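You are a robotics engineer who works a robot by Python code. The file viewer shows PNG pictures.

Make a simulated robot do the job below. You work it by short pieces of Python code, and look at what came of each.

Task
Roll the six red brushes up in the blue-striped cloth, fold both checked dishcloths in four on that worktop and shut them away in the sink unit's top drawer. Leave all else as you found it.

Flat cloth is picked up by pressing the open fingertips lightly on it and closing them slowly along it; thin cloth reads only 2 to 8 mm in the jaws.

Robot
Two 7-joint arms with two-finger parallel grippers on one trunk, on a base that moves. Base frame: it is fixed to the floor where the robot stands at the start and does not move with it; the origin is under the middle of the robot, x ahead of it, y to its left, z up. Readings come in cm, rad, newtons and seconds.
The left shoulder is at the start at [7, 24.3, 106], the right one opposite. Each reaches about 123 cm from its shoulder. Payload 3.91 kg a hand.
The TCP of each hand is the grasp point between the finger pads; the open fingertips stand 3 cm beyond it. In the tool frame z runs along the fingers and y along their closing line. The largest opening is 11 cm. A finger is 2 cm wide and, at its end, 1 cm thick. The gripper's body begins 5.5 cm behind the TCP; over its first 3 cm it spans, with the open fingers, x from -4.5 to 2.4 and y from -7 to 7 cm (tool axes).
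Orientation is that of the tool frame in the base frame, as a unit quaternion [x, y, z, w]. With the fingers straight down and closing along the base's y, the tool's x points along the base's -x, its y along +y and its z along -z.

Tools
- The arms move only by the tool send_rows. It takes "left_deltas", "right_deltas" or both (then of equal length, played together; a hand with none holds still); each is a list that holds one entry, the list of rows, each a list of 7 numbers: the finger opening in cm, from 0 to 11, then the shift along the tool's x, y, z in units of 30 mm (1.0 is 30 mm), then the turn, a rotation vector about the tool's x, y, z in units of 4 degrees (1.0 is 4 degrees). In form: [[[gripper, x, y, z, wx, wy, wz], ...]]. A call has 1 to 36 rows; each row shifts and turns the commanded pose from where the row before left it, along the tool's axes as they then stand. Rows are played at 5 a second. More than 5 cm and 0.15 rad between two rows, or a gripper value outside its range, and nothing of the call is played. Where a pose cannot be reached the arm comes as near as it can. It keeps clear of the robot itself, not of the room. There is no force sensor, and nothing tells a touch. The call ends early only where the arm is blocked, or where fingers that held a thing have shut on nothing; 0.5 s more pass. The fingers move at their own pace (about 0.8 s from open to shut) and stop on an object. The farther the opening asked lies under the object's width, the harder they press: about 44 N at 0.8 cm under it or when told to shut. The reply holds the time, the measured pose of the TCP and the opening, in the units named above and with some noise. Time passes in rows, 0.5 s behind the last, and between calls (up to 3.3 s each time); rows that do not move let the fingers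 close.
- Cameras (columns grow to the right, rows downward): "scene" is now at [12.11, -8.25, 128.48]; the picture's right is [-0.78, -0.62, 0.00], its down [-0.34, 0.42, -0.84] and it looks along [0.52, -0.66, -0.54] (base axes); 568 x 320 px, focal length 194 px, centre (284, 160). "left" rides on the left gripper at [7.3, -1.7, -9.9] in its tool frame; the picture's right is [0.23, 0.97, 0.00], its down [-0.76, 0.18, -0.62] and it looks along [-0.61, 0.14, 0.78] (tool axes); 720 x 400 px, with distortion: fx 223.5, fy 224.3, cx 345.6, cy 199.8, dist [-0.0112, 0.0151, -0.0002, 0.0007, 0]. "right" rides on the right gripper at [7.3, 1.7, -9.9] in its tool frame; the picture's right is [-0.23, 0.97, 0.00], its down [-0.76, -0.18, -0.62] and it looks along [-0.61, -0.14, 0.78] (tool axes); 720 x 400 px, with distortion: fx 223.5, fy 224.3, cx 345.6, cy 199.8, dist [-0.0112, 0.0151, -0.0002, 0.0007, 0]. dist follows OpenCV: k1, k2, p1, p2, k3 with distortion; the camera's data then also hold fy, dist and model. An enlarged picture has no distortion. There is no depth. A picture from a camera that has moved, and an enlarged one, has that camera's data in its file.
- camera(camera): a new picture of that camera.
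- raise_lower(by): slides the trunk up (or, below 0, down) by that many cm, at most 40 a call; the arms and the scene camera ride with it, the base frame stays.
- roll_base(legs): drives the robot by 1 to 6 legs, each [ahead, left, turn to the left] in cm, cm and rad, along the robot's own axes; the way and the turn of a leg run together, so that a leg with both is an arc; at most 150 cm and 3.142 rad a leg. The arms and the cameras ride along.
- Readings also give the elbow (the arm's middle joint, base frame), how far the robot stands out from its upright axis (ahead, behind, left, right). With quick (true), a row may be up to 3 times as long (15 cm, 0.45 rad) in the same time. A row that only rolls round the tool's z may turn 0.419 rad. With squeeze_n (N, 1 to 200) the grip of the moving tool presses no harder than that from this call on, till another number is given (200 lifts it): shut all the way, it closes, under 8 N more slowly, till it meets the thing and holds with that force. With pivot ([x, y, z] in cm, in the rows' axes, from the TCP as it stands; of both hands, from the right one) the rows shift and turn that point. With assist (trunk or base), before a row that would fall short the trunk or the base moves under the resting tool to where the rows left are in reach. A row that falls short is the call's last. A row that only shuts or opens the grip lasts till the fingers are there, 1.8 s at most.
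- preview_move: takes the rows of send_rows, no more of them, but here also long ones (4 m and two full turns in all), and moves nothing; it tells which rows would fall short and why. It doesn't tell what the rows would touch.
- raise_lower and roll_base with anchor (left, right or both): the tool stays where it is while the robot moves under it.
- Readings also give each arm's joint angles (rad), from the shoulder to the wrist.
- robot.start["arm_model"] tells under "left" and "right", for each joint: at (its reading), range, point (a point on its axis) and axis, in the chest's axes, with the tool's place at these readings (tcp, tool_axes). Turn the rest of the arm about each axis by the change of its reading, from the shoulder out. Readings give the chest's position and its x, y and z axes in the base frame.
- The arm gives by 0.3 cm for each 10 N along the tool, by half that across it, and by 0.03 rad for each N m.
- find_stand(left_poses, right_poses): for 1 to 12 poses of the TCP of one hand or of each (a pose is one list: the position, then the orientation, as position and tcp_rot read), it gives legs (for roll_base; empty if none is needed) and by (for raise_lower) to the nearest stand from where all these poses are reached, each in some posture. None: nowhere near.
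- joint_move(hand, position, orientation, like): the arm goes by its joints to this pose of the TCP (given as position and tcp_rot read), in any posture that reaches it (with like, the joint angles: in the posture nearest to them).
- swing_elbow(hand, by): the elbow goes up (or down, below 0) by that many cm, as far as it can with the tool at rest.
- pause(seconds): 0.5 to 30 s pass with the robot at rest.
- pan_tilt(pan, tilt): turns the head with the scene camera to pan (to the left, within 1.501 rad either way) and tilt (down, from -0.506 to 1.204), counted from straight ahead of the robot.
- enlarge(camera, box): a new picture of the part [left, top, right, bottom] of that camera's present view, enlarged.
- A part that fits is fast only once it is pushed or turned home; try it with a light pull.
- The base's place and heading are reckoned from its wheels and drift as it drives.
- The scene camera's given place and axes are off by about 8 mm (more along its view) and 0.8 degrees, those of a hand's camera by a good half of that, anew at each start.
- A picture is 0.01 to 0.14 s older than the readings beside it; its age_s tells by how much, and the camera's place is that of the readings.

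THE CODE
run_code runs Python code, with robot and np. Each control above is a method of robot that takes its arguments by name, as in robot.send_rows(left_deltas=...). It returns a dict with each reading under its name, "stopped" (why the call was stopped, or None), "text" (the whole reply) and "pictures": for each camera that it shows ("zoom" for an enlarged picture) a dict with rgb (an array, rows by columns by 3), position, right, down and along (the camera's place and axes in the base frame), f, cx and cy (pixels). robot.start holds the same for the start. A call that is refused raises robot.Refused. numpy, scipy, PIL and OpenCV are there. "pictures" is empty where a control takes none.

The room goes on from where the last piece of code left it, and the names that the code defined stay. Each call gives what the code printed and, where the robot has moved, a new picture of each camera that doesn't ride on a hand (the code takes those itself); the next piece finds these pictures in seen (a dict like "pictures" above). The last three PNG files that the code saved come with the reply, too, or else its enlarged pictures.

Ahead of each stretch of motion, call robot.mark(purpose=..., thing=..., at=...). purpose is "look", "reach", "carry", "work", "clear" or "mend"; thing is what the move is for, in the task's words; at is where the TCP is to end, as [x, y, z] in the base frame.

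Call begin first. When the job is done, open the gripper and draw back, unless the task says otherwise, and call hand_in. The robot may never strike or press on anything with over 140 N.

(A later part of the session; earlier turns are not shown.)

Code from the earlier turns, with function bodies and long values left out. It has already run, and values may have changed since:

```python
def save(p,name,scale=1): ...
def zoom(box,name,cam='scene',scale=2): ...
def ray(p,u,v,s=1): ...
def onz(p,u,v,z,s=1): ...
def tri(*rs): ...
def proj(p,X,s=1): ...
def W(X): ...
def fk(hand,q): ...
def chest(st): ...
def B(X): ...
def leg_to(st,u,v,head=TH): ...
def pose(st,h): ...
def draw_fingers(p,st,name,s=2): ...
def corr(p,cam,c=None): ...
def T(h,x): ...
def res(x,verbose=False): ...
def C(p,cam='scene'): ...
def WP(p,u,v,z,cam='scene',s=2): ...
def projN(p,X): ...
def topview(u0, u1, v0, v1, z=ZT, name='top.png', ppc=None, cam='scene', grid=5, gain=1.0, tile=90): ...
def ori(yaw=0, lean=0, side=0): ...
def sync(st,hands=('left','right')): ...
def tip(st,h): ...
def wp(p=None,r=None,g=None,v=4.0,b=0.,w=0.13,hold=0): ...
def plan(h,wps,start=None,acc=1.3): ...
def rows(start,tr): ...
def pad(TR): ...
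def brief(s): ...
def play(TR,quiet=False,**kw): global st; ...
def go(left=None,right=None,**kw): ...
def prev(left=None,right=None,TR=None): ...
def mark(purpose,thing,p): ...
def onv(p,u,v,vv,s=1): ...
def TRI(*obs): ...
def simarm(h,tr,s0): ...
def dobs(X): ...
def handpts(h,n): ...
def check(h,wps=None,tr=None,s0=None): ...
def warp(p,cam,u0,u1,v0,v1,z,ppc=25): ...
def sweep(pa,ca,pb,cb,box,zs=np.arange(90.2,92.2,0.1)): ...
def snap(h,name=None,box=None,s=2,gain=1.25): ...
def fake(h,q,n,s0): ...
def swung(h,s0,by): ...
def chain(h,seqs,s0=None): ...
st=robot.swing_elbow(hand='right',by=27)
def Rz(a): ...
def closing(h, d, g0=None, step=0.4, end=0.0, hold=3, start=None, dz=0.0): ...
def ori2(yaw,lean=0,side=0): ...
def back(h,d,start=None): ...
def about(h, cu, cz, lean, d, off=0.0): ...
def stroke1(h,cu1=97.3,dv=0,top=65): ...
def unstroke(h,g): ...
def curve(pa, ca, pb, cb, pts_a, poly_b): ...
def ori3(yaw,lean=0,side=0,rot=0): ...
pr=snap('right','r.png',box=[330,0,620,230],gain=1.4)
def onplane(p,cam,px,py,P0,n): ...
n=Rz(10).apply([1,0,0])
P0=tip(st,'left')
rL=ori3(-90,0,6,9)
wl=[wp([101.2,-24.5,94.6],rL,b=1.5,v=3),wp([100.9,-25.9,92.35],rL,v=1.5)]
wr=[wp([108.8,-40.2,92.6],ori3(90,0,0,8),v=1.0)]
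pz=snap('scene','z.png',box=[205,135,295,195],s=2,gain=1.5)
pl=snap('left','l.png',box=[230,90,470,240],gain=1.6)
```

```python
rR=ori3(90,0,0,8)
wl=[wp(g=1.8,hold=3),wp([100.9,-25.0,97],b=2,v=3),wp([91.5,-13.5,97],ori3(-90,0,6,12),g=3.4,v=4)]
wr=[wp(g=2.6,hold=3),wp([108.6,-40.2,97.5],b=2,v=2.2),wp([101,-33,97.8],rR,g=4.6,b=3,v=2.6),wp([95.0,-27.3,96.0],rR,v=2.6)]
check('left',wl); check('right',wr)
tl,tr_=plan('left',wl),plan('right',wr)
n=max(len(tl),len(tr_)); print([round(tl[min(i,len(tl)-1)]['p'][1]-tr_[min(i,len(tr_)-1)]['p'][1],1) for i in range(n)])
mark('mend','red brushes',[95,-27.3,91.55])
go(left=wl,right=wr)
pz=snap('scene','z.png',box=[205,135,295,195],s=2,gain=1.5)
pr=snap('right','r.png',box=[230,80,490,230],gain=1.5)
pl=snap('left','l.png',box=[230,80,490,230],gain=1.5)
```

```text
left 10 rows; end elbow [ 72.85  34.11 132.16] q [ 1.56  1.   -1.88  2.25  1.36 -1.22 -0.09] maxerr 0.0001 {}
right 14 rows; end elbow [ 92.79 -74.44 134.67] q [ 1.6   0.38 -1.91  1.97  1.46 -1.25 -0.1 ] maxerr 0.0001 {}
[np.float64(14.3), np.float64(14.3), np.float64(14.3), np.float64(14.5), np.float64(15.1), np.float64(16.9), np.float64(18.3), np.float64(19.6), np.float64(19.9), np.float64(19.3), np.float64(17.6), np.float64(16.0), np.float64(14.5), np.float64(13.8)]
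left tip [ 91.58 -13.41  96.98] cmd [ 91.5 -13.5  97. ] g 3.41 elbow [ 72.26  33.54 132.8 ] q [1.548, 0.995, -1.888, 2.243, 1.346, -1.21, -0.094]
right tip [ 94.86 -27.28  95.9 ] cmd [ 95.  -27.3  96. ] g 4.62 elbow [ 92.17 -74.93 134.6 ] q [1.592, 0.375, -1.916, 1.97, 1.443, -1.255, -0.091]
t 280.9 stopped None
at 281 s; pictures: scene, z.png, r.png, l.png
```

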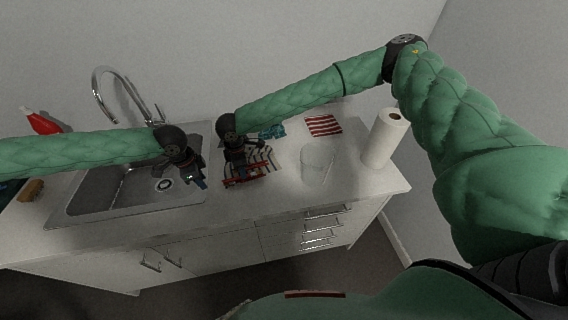

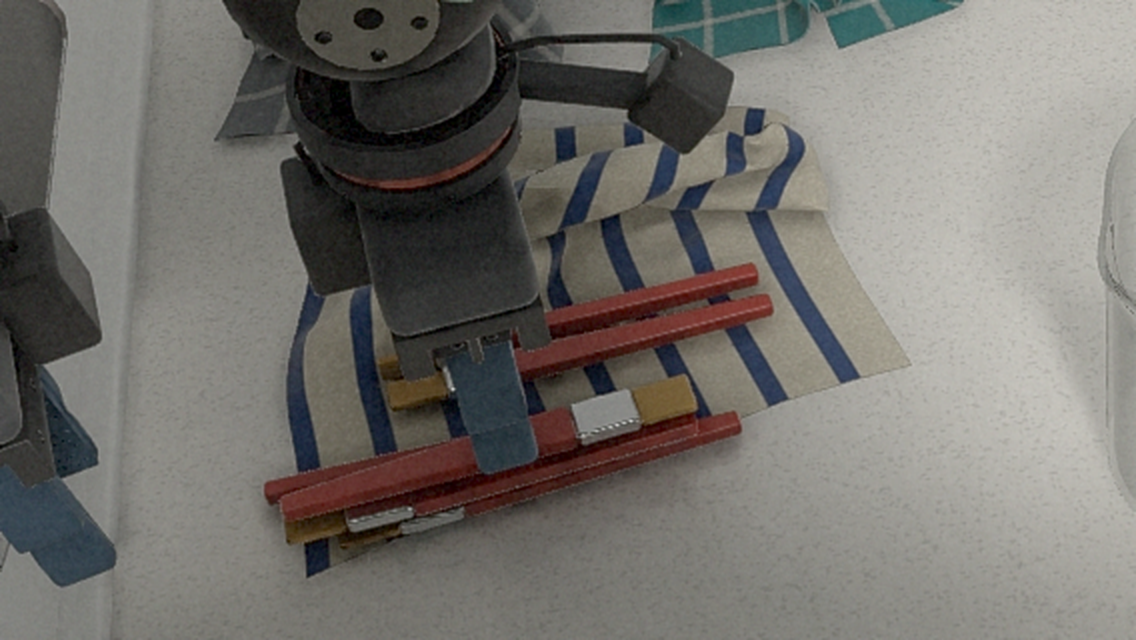

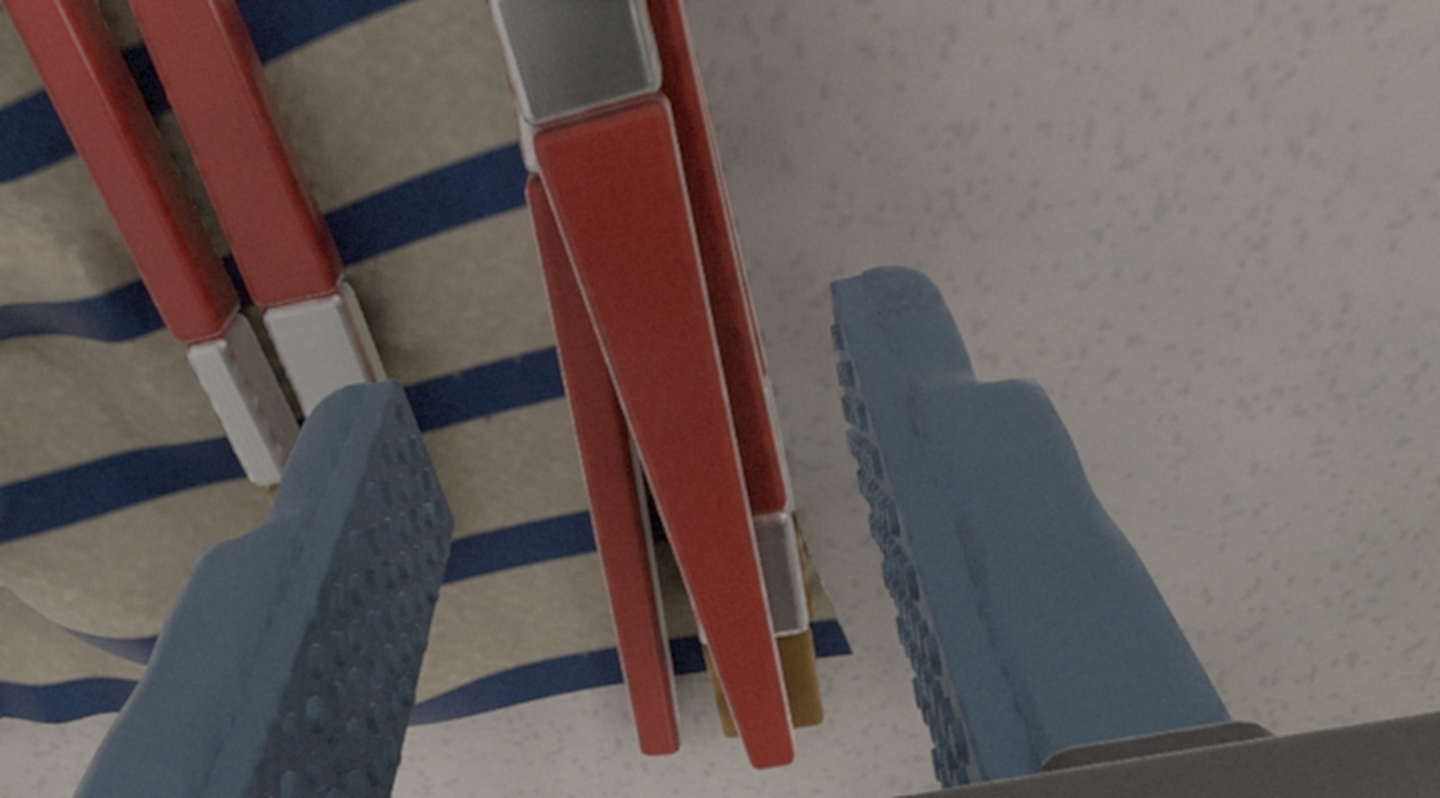

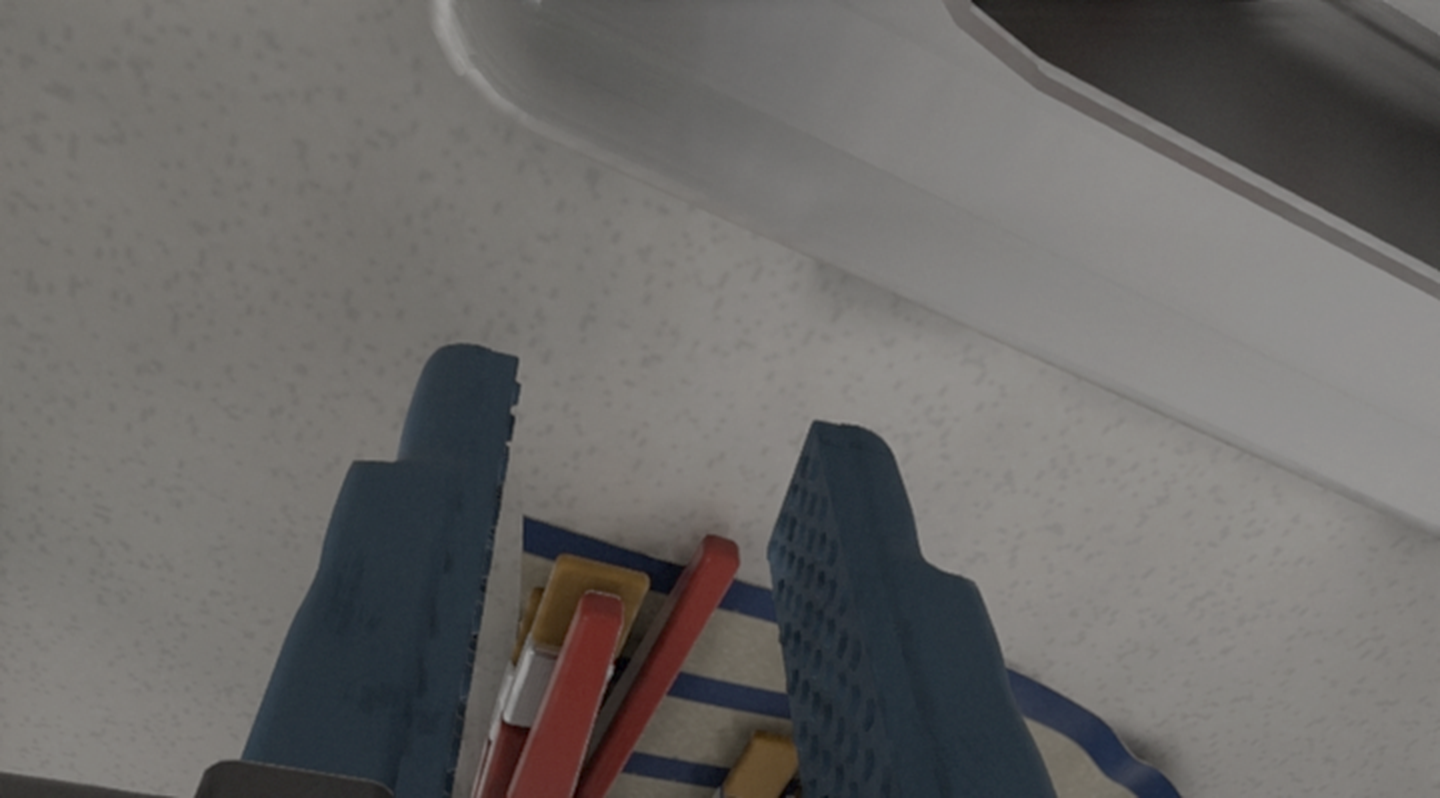

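```python
sync(st,['right'])
go(right=[wp([94.95,-27.3,91.55],rR,g=4.6,v=1.5),wp(g=3.4,hold=1),wp(g=0,hold=4)],squeeze_n=12)
go(right=[wp([94.95,-27.3,92.5],v=0.6)])
pz=snap('scene','z.png',box=[205,135,295,195],s=2,gain=1.5)
pr=snap('right','r.png',box=[230,40,490,230],gain=1.5)
pl=snap('left','l.png',box=[290,150,430,230],gain=1.7)
```

```text
left tip [ 91.57 -13.4   96.98] cmd [ 91.5 -13.5  97. ] g 3.41 elbow [ 72.22  33.64 132.4 ] q [1.555, 0.998, -1.881, 2.246, 1.356, -1.216, -0.096]
right tip [ 95.   -27.3   91.56] cmd [ 94.95 -27.3   91.55] g 2.31 elbow [ 92.24 -74.58 131.4 ] q [1.545, 0.368, -1.936, 1.943, 1.395, -1.229, -0.096]
t 288.5 stopped None
left tip [ 91.56 -13.4   96.98] cmd [ 91.5 -13.5  97. ] g 3.41 elbow [ 72.22  33.64 132.4 ] q [1.555, 0.998, -1.881, 2.246, 1.356, -1.216, -0.096]
right tip [ 94.99 -27.26  92.59] cmd [ 94.95 -27.3   92.5 ] g 2.31 elbow [ 92.19 -74.71 131.9 ] q [1.553, 0.372, -1.927, 1.95, 1.407, -1.239, -0.096]
t 289.3 stopped None
at 291 s; pictures: scene, z.png, r.png, l.png
```

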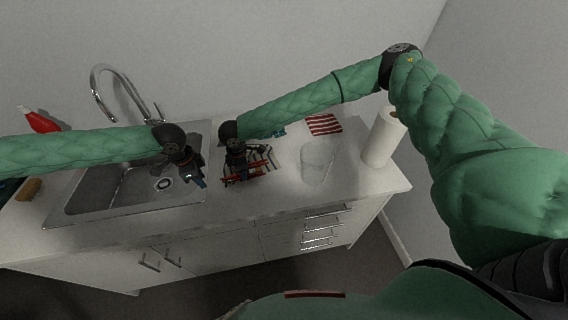

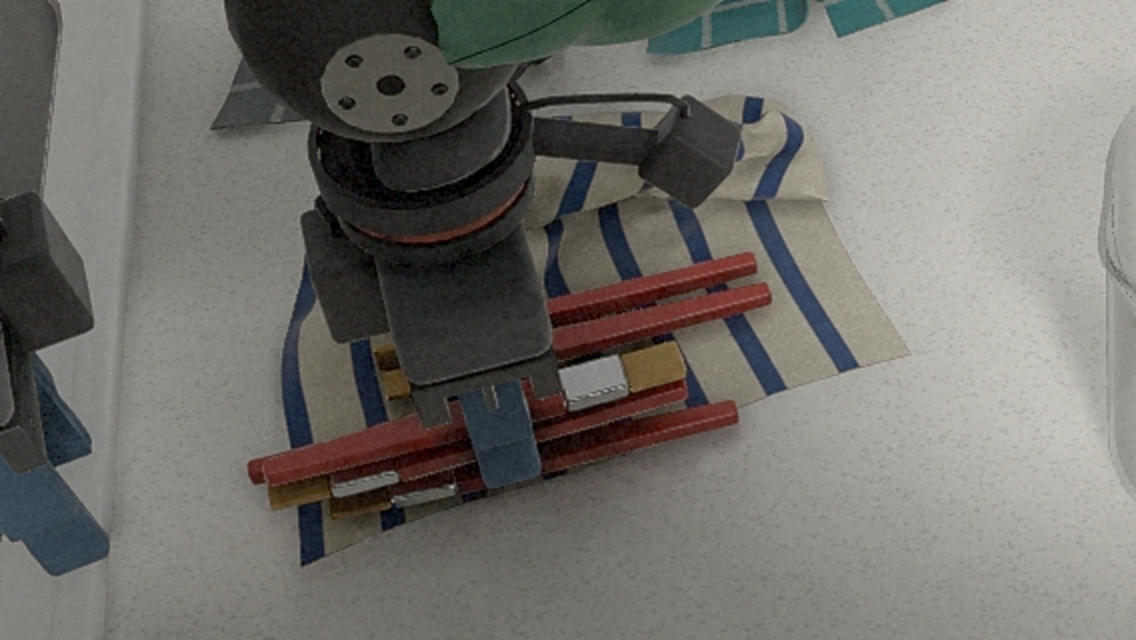

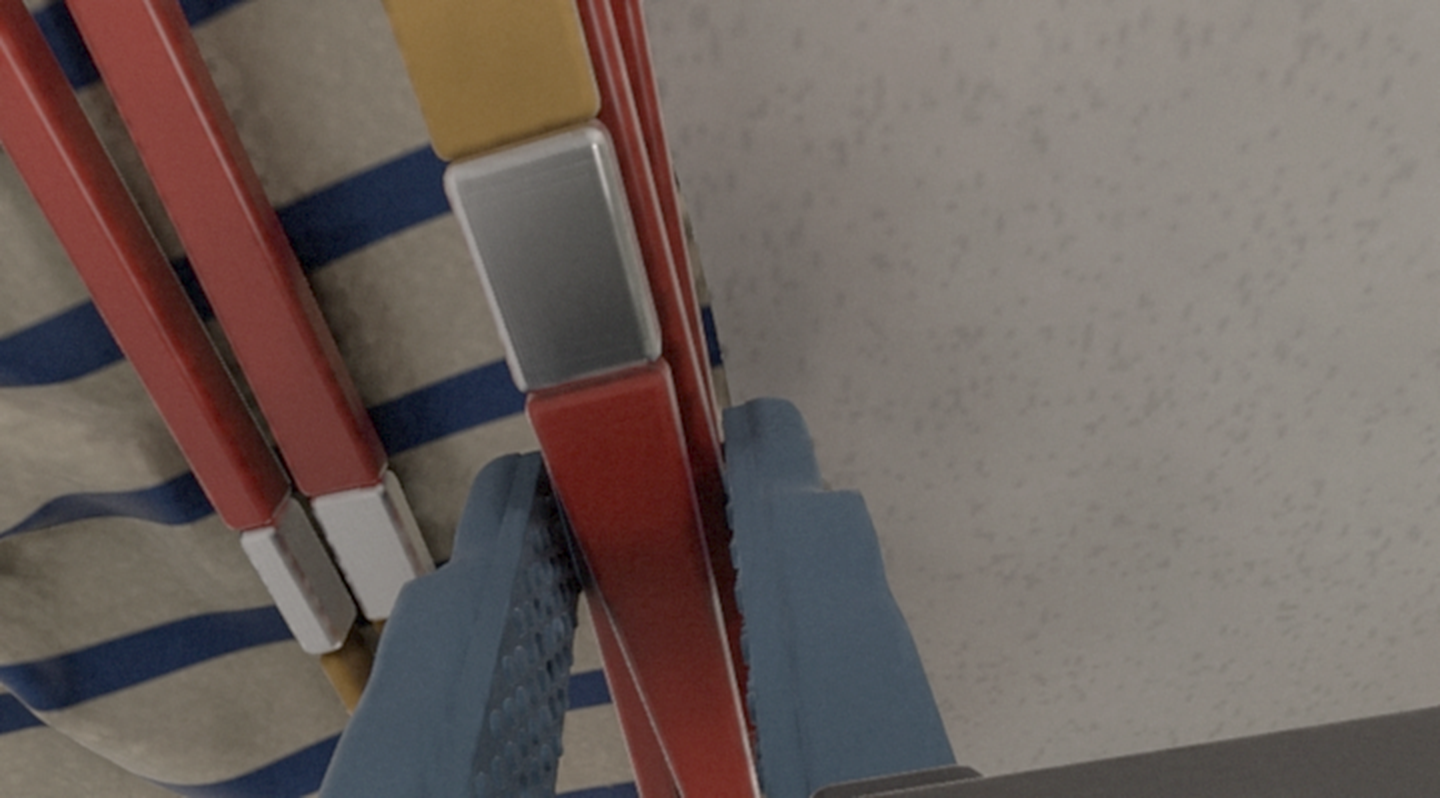

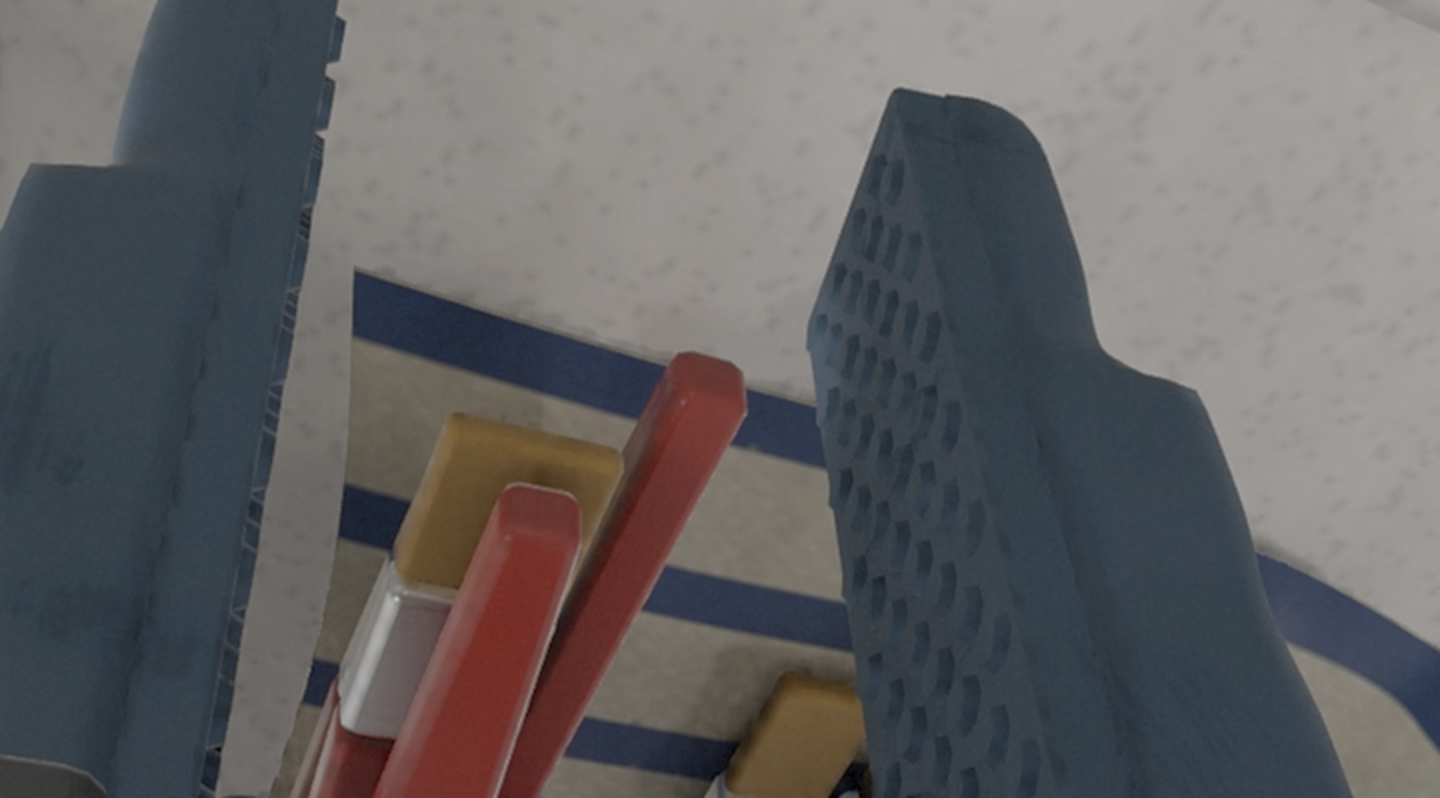

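```python
for nm,px,py,z in (('b2 near top at ferrule',383,485,91.9),('b2 near bottom',392,470,91.2),('b2 near top up',165,0,91.9),('b2 near bottom up',190,0,91.2),('b2 far top',310,497,91.9),('b1 far',230,528,92.2),('b1 near',272,520,92.2)):
    print(nm,np.round(WP(pr,px,py,z,'right'),2))
for nm,px,py,z in (('4th end',737,412,91.6),('4th head',332,508,91.6),('4th ferr',455,490,91.6),('b2 end',771,293,91.6)):
    print(nm,np.round(WP(pz,px,py,z),2))
```

```text
b2 near top at ferrule [ 98.97 -27.37  91.9 ]
b2 near bottom [ 99.02 -27.27  91.2 ]
b2 near top up [ 99.76 -33.34  91.9 ]
b2 near bottom up [ 99.78 -33.31  91.2 ]
b2 far top [100.12 -27.27  91.9 ]
b1 far [101.34 -27.02  92.2 ]
b1 near [100.66 -27.09  92.2 ]
4th end [ 95.2  -36.04  91.6 ]
4th head [ 93.56 -20.88  91.6 ]
4th ferr [ 93.54 -25.35  91.6 ]
b2 end [100.87 -38.08  91.6 ]
at 291 s; pictures: none, as the robot has not moved
```

```python
rR=ori3(90,0,0,7)
mark('mend','red brushes',[98.2,-31.2,92.2])
go(right=[wp([95.6,-28.1,92.9],b=0.6,v=1.5),wp([98.15,-31.2,92.8],rR,v=1.5,b=0.4),wp([98.2,-31.2,92.15],v=0.6),wp(g=2.9,hold=4)],quiet=True)
pz=snap('scene','z.png',box=[205,135,295,195],s=2,gain=1.5)
pr=snap('right','r.png',box=[230,40,490,230],gain=1.5)
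pl=snap('left','l.png',box=[290,150,430,230],gain=1.7)
brief(st)
```

```text
left tip [ 91.58 -13.4   96.98] cmd [ 91.5 -13.5  97. ] g 3.41 elbow [ 72.09  33.69 132.3 ] q [1.557, 1.0, -1.881, 2.248, 1.358, -1.218, -0.098]
right tip [ 98.28 -31.18  92.15] cmd [ 98.2  -31.2   92.15] g 2.93 elbow [ 91.12 -77.86 132.3 ] q [1.566, 0.433, -1.941, 1.92, 1.426, -1.223, -0.178]
t 292.7 stopped None
at 293 s; pictures: scene, z.png, r.png, l.png
```

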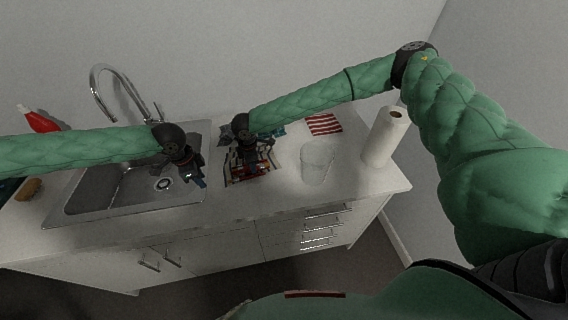

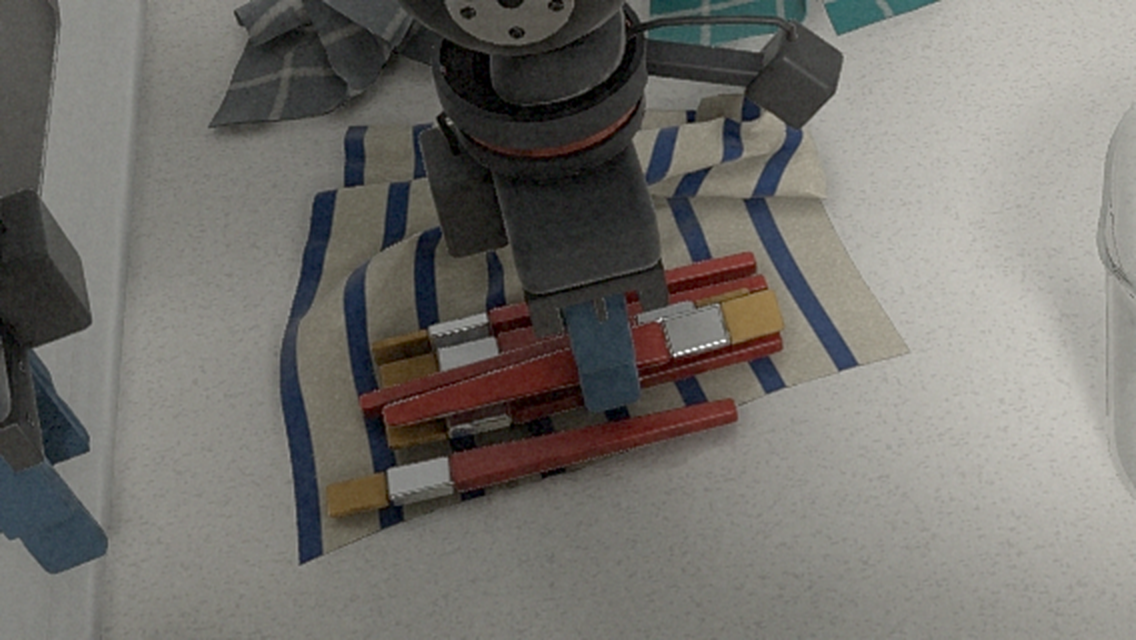

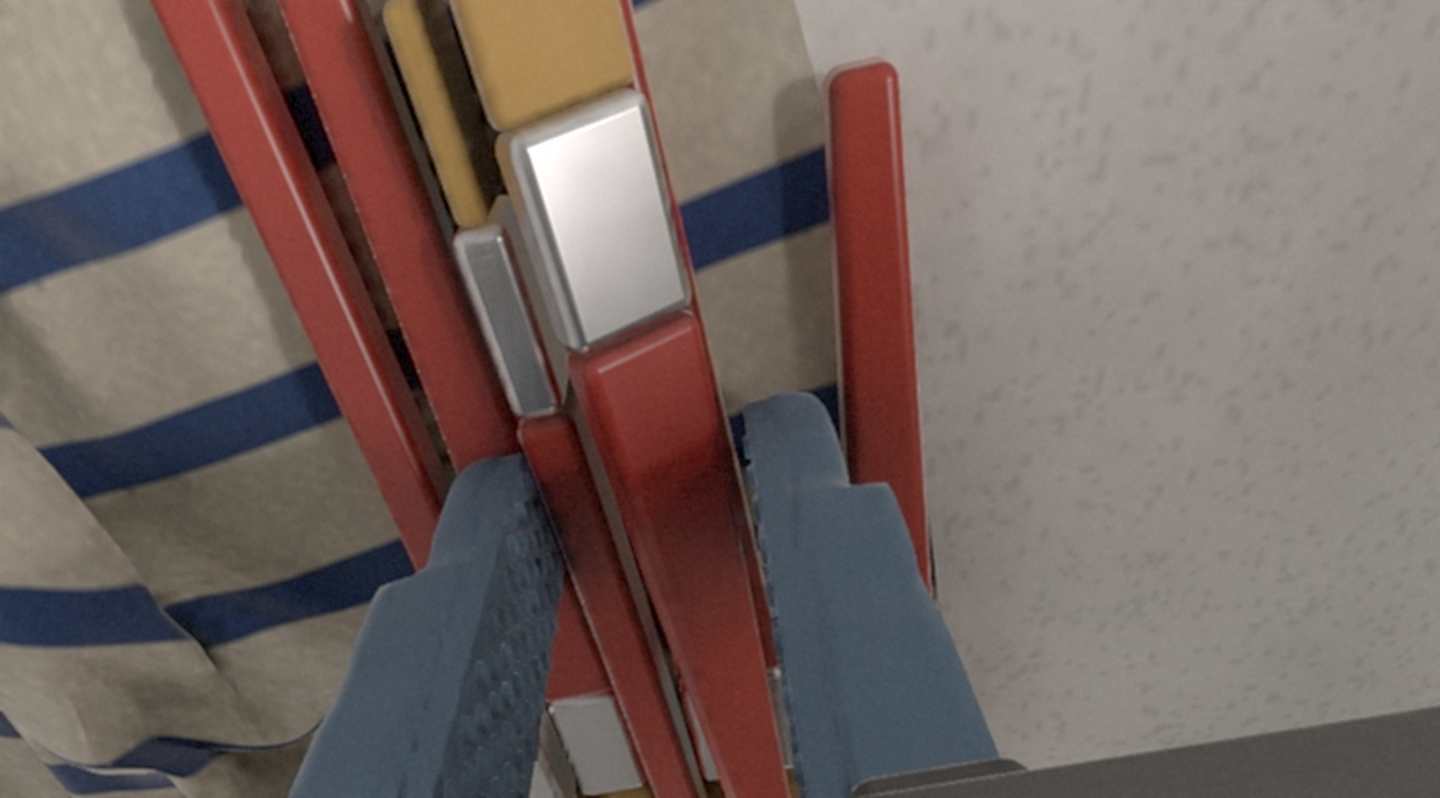

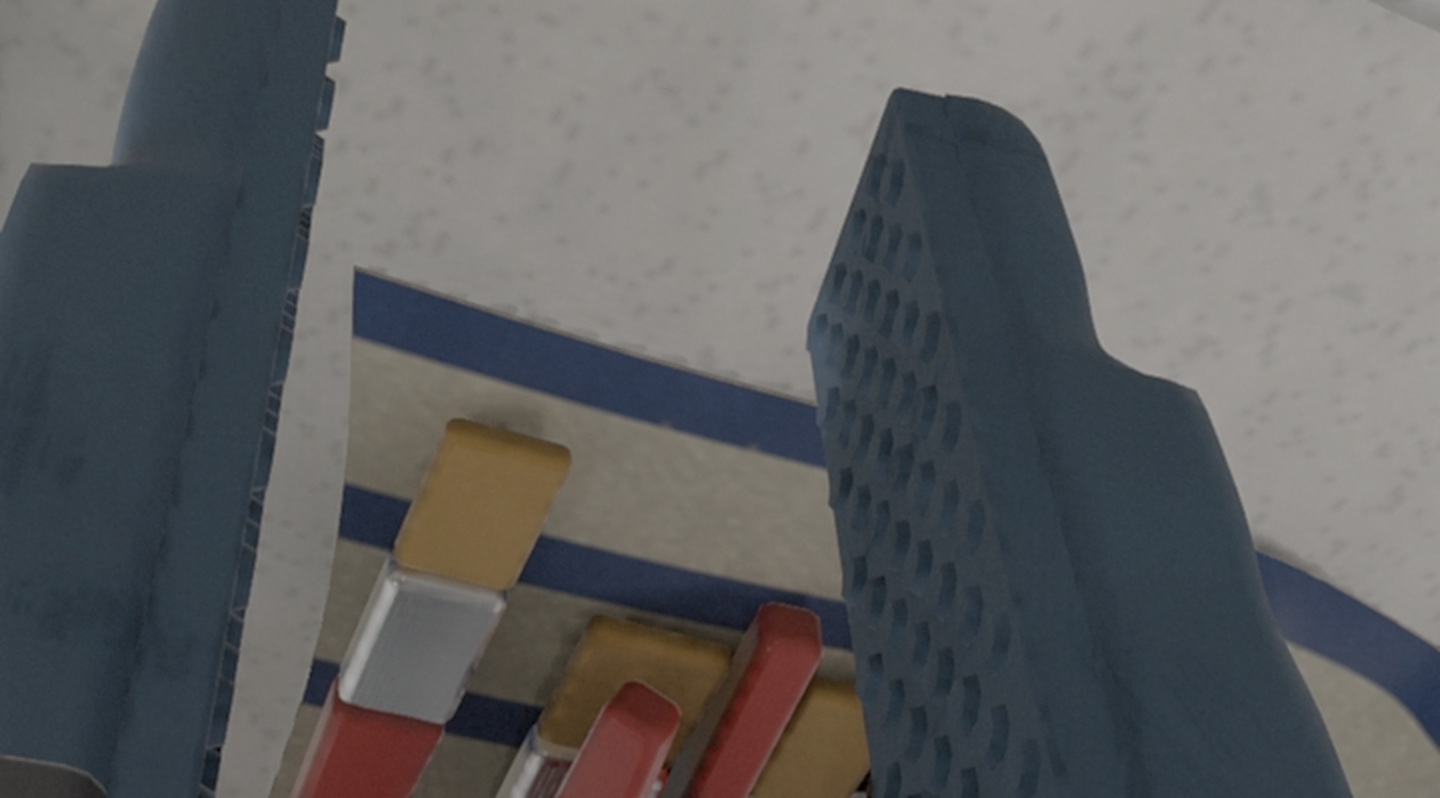

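```python
mark('mend','red brush',[94.3,-28.2,91.5])
rR=ori3(90,0,0,6.5)
go(right=[wp([98.2,-31.2,95.0],v=1.5,b=1.2),wp([94.25,-28.2,94.3],rR,g=2.3,v=2)])
pz=snap('scene','z.png',box=[205,135,295,195],s=2,gain=1.5)
pr=snap('right','r.png',box=[200,40,460,230],gain=1.5)
for nm,px,py,z in (): pass
```

```text
left tip [ 91.56 -13.42  96.98] cmd [ 91.5 -13.5  97. ] g 3.41 elbow [ 72.09  33.69 132.1 ] q [1.562, 1.0, -1.878, 2.25, 1.365, -1.223, -0.098]
right tip [ 94.29 -28.16  94.33] cmd [ 94.25 -28.2   94.3 ] g 2.31 elbow [ 91.85 -75.72 133.2 ] q [1.59, 0.391, -1.923, 1.988, 1.436, -1.248, -0.066]
t 294.1 stopped None
at 294 s; pictures: scene, z.png, r.png
```

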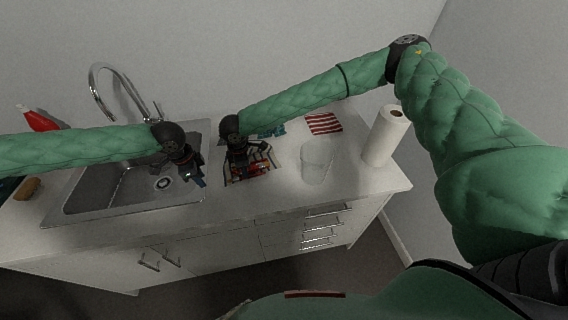

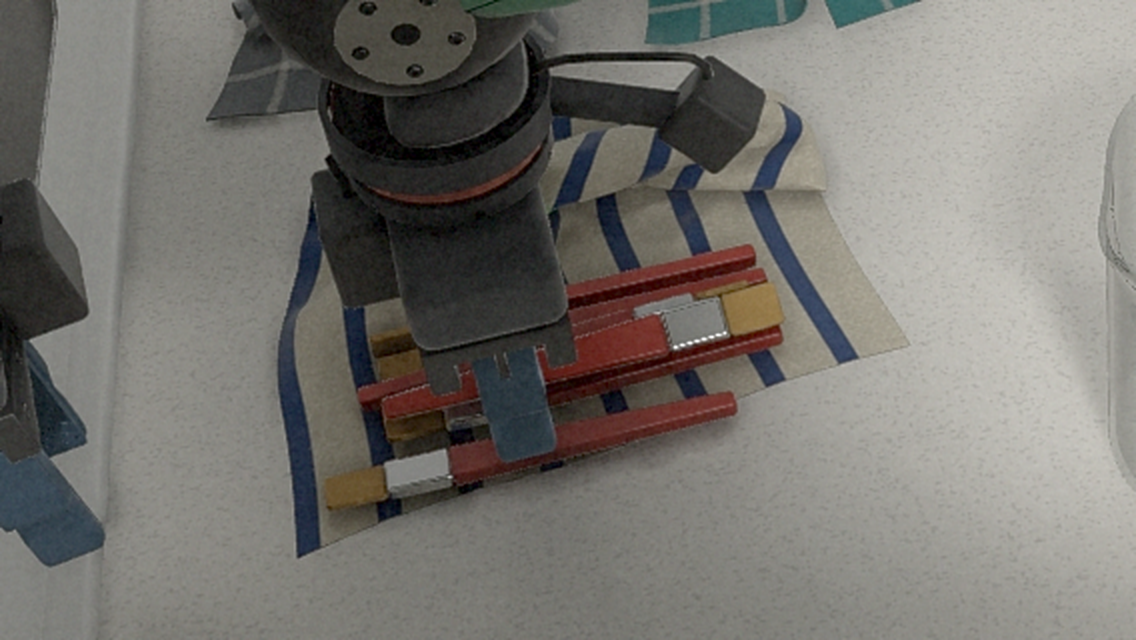

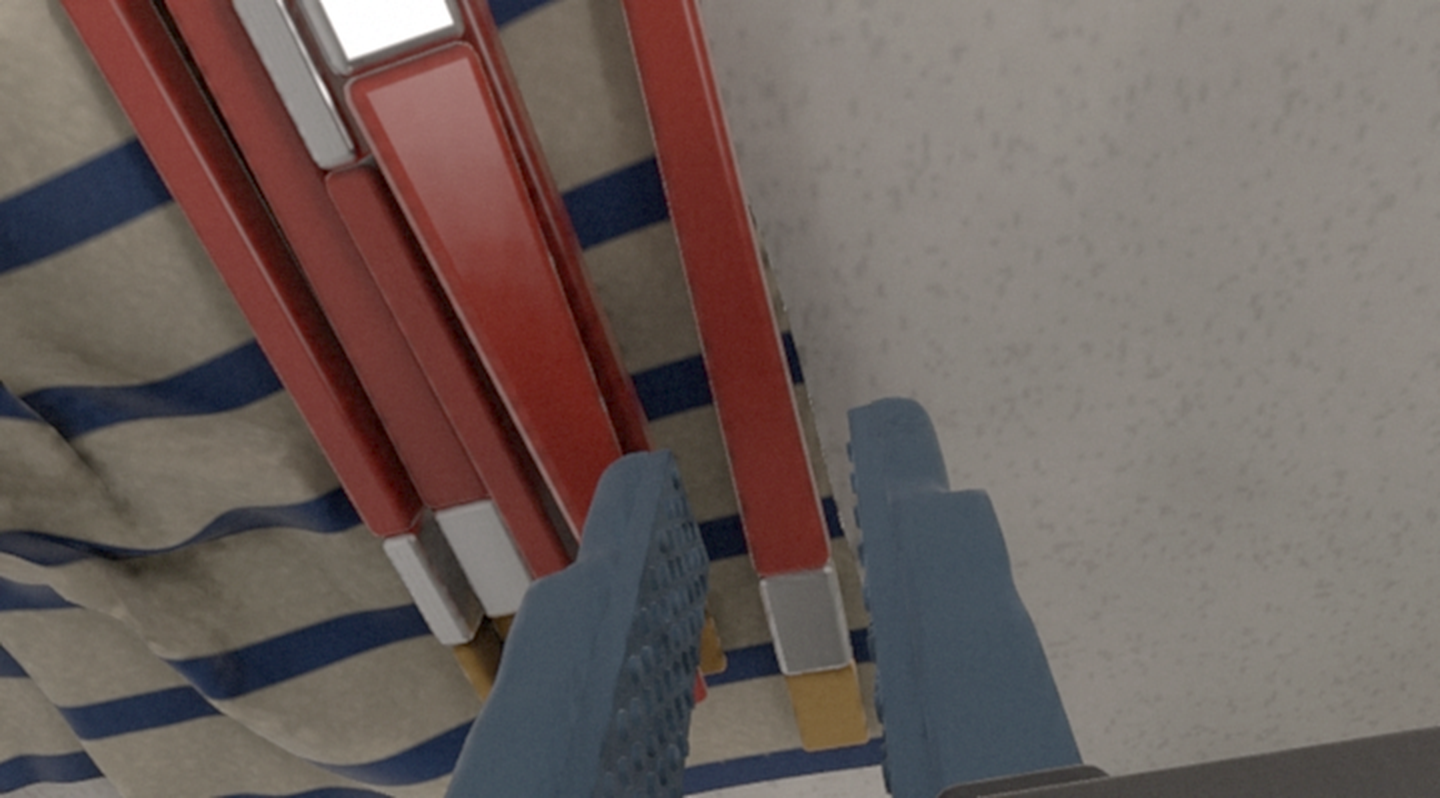

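```python
go(right=[wp([94.25,-28.2,91.5],v=1.3),wp(g=0,hold=4)],squeeze_n=15,quiet=True); g1=st['right']['gripper'] if isinstance(st.get('right'),dict) else None
brief(st)
mark('mend','red brush',[100.3,-30.1,93.05])
go(right=[wp([94.6,-28.3,94.4],v=1.5,b=1),wp([100.2,-30.1,94.4],ori3(90,0,0,7.5),v=2,b=0.8),wp([100.3,-30.1,93.05],v=0.8)])
pz=snap('scene','z.png',box=[205,135,295,195],s=2,gain=1.5)
pr=snap('right','r.png',box=[230,40,490,230],gain=1.5)
```

```text
left tip [ 91.56 -13.4   96.98] cmd [ 91.5 -13.5  97. ] g 3.41 elbow [ 72.09  33.69 132.1 ] q [1.562, 1.002, -1.878, 2.25, 1.365, -1.222, -0.098]
right tip [ 94.35 -28.16  91.54] cmd [ 94.25 -28.2   91.5 ] g 1.3 elbow [ 91.96 -75.45 131.3 ] q [1.555, 0.386, -1.939, 1.969, 1.398, -1.229, -0.07]
t 296.5 stopped None
left tip [ 91.57 -13.39  96.97] cmd [ 91.5 -13.5  97. ] g 3.41 elbow [ 72.05  33.78 132.  ] q [1.566, 1.002, -1.876, 2.251, 1.368, -1.223, -0.098]
right tip [100.35 -30.02  93.13] cmd [100.3  -30.1   93.05] g 1.3 elbow [ 91.5  -76.95 132.3 ] q [1.576, 0.414, -1.916, 1.874, 1.466, -1.239, -0.216]
t 298.2 stopped None
at 298 s; pictures: scene, z.png, r.png
```

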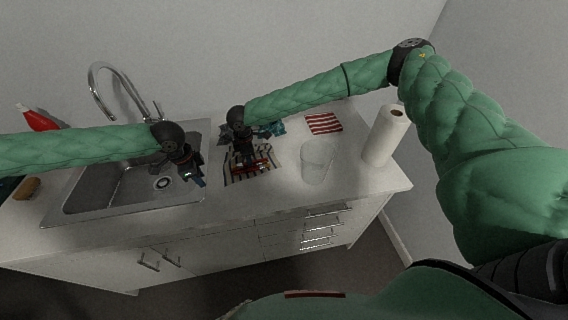

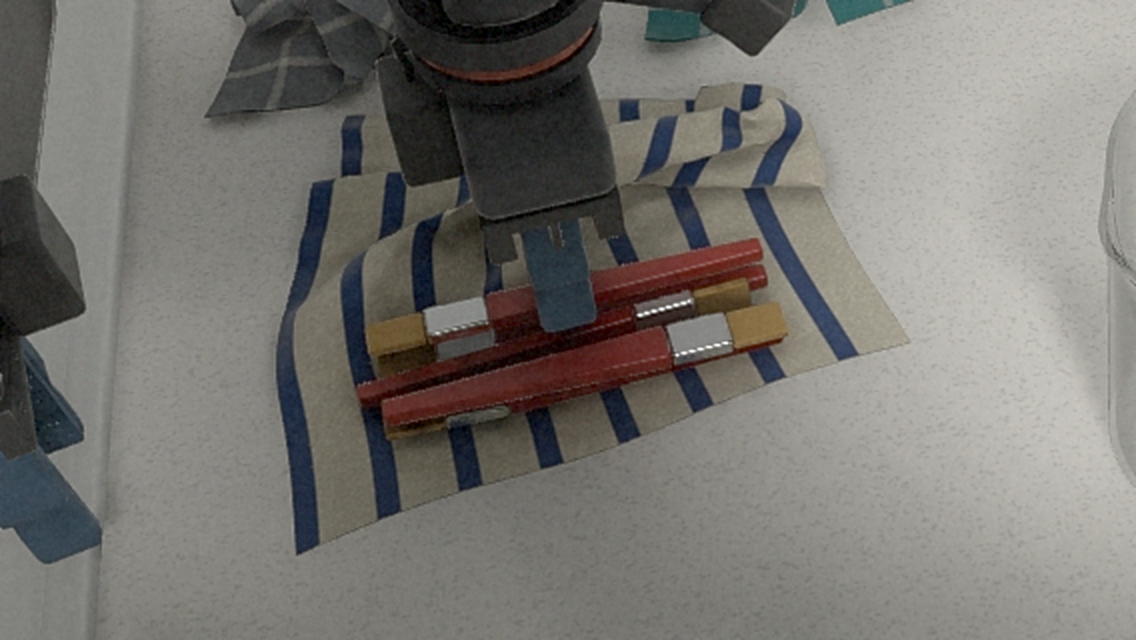

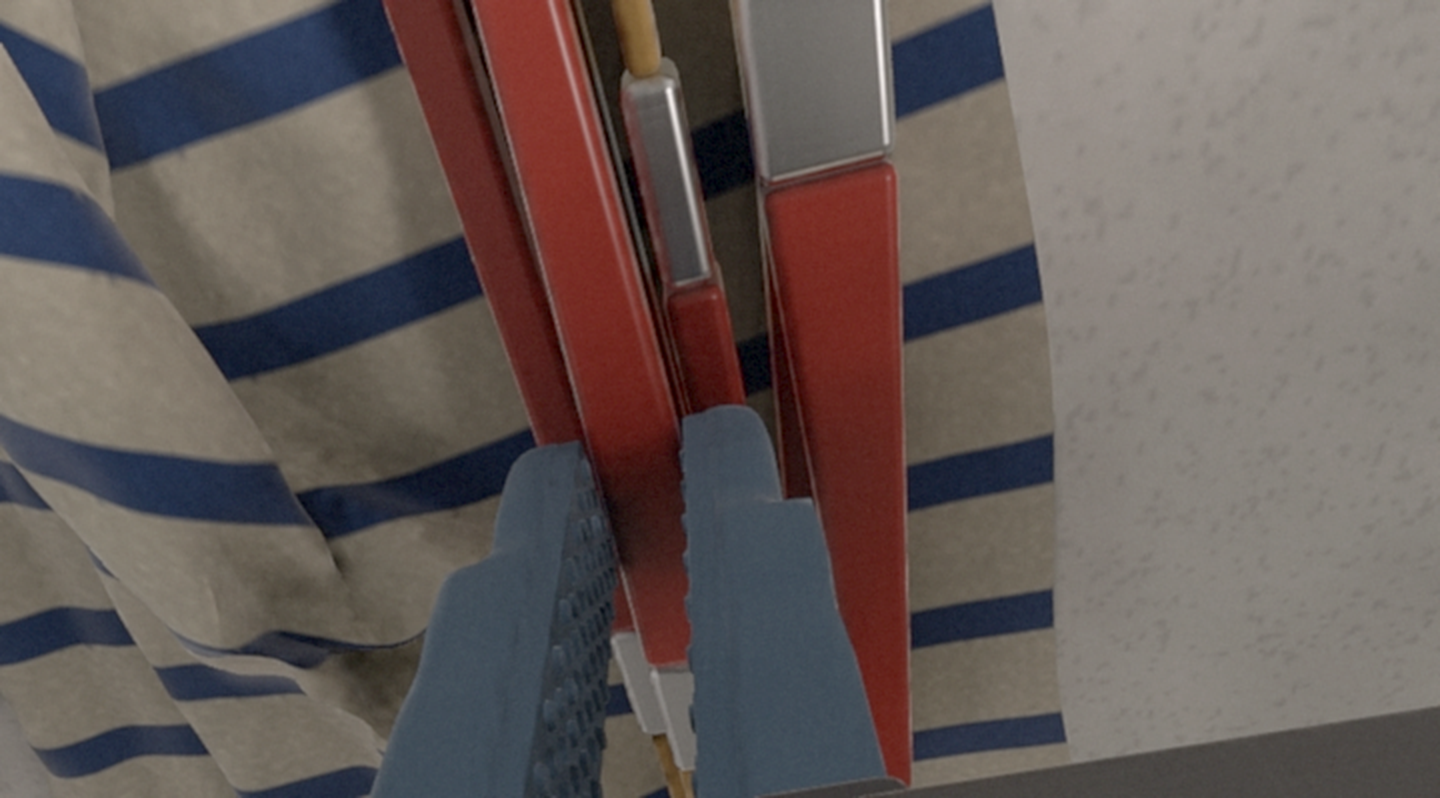

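```python
rR=ori3(90,0,8,18); rL=ori3(-90,0,3,16)
wr=[wp(g=2.0,hold=3),wp([100.3,-30.3,96.0],v=1.5,b=1.5),wp([98.7,-39.5,95.8],rR,g=3.4,v=3,b=1.5),wp([98.6,-40.5,93.6],v=1.5)]
wl=[wp(hold=6),wp([93.1,-20.3,95.5],rL,v=2,b=1.5),wp([93.3,-21.1,93.6],v=1.5)]
check('left',wl); check('right',wr)
tl,tr_=plan('left',wl),plan('right',wr)
n=max(len(tl),len(tr_)); print([float(round(tl[min(i,len(tl)-1)]['p'][1]-tr_[min(i,len(tr_)-1)]['p'][1],1)) for i in range(n)])
# later stages, for clearance only
wr2=wr+[wp([98.6,-40.5,91]),wp([93,-36.3,92.5],ori3(90,0,10,8)),wp([82.5,-36.2,92.5],ori3(90,0,10,0)),wp([90,-36.2,98.5]),wp([95,-36.2,92.5])]
check('right',wr2)
```

```text
left 12 rows; end elbow [ 80.75  27.   129.69] q [ 1.52  0.8  -1.88  2.16  1.33 -1.26  0.11] maxerr 0.0001 {}
right 11 rows; end elbow [ 89.12 -82.68 135.4 ] q [ 1.64  0.54 -2.    2.    1.4  -1.31 -0.39] maxerr 0.0001 {'hand-jug': 3.0, 'hand-spout': 6.5}
[16.6, 16.6, 16.6, 16.7, 17.0, 18.6, 20.1, 21.1, 21.2, 20.3, 19.8, 19.4]
right 33 rows; end elbow [ 91.14 -78.37 133.41] q [ 1.6   0.46 -1.98  2.01  1.42 -1.37  0.01] maxerr 0.0001 {'hand-jug': 1.9, 'hand-spout': 3.4, 'arm-jug': 6.5, 'arm-spout': 7.9}
at 298 s; pictures: none, as the robot has not moved
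```

```python
mark('reach','blue-striped cloth',[98.6,-40.5,91])
go(left=wl,right=wr)
pz=snap('scene','z.png',box=[205,135,295,195],s=2,gain=1.5)
pr=snap('right','r.png',box=[230,90,490,236],gain=1.5)
pl=snap('left','l.png',box=[230,90,490,236],gain=1.6)
```

```text
left tip [ 93.32 -21.04  93.67] cmd [ 93.3 -21.1  93.6] g 3.41 elbow [ 79.86  26.74 130.  ] q [1.511, 0.806, -1.876, 2.168, 1.323, -1.25, 0.103]
right tip [ 98.68 -40.46  93.6 ] cmd [ 98.6 -40.5  93.6] g 3.39 elbow [ 88.72 -83.3  135.4 ] q [1.644, 0.539, -2.009, 2.004, 1.391, -1.304, -0.384]
t 301.3 stopped None
at 301 s; pictures: scene, z.png, r.png, l.png
```

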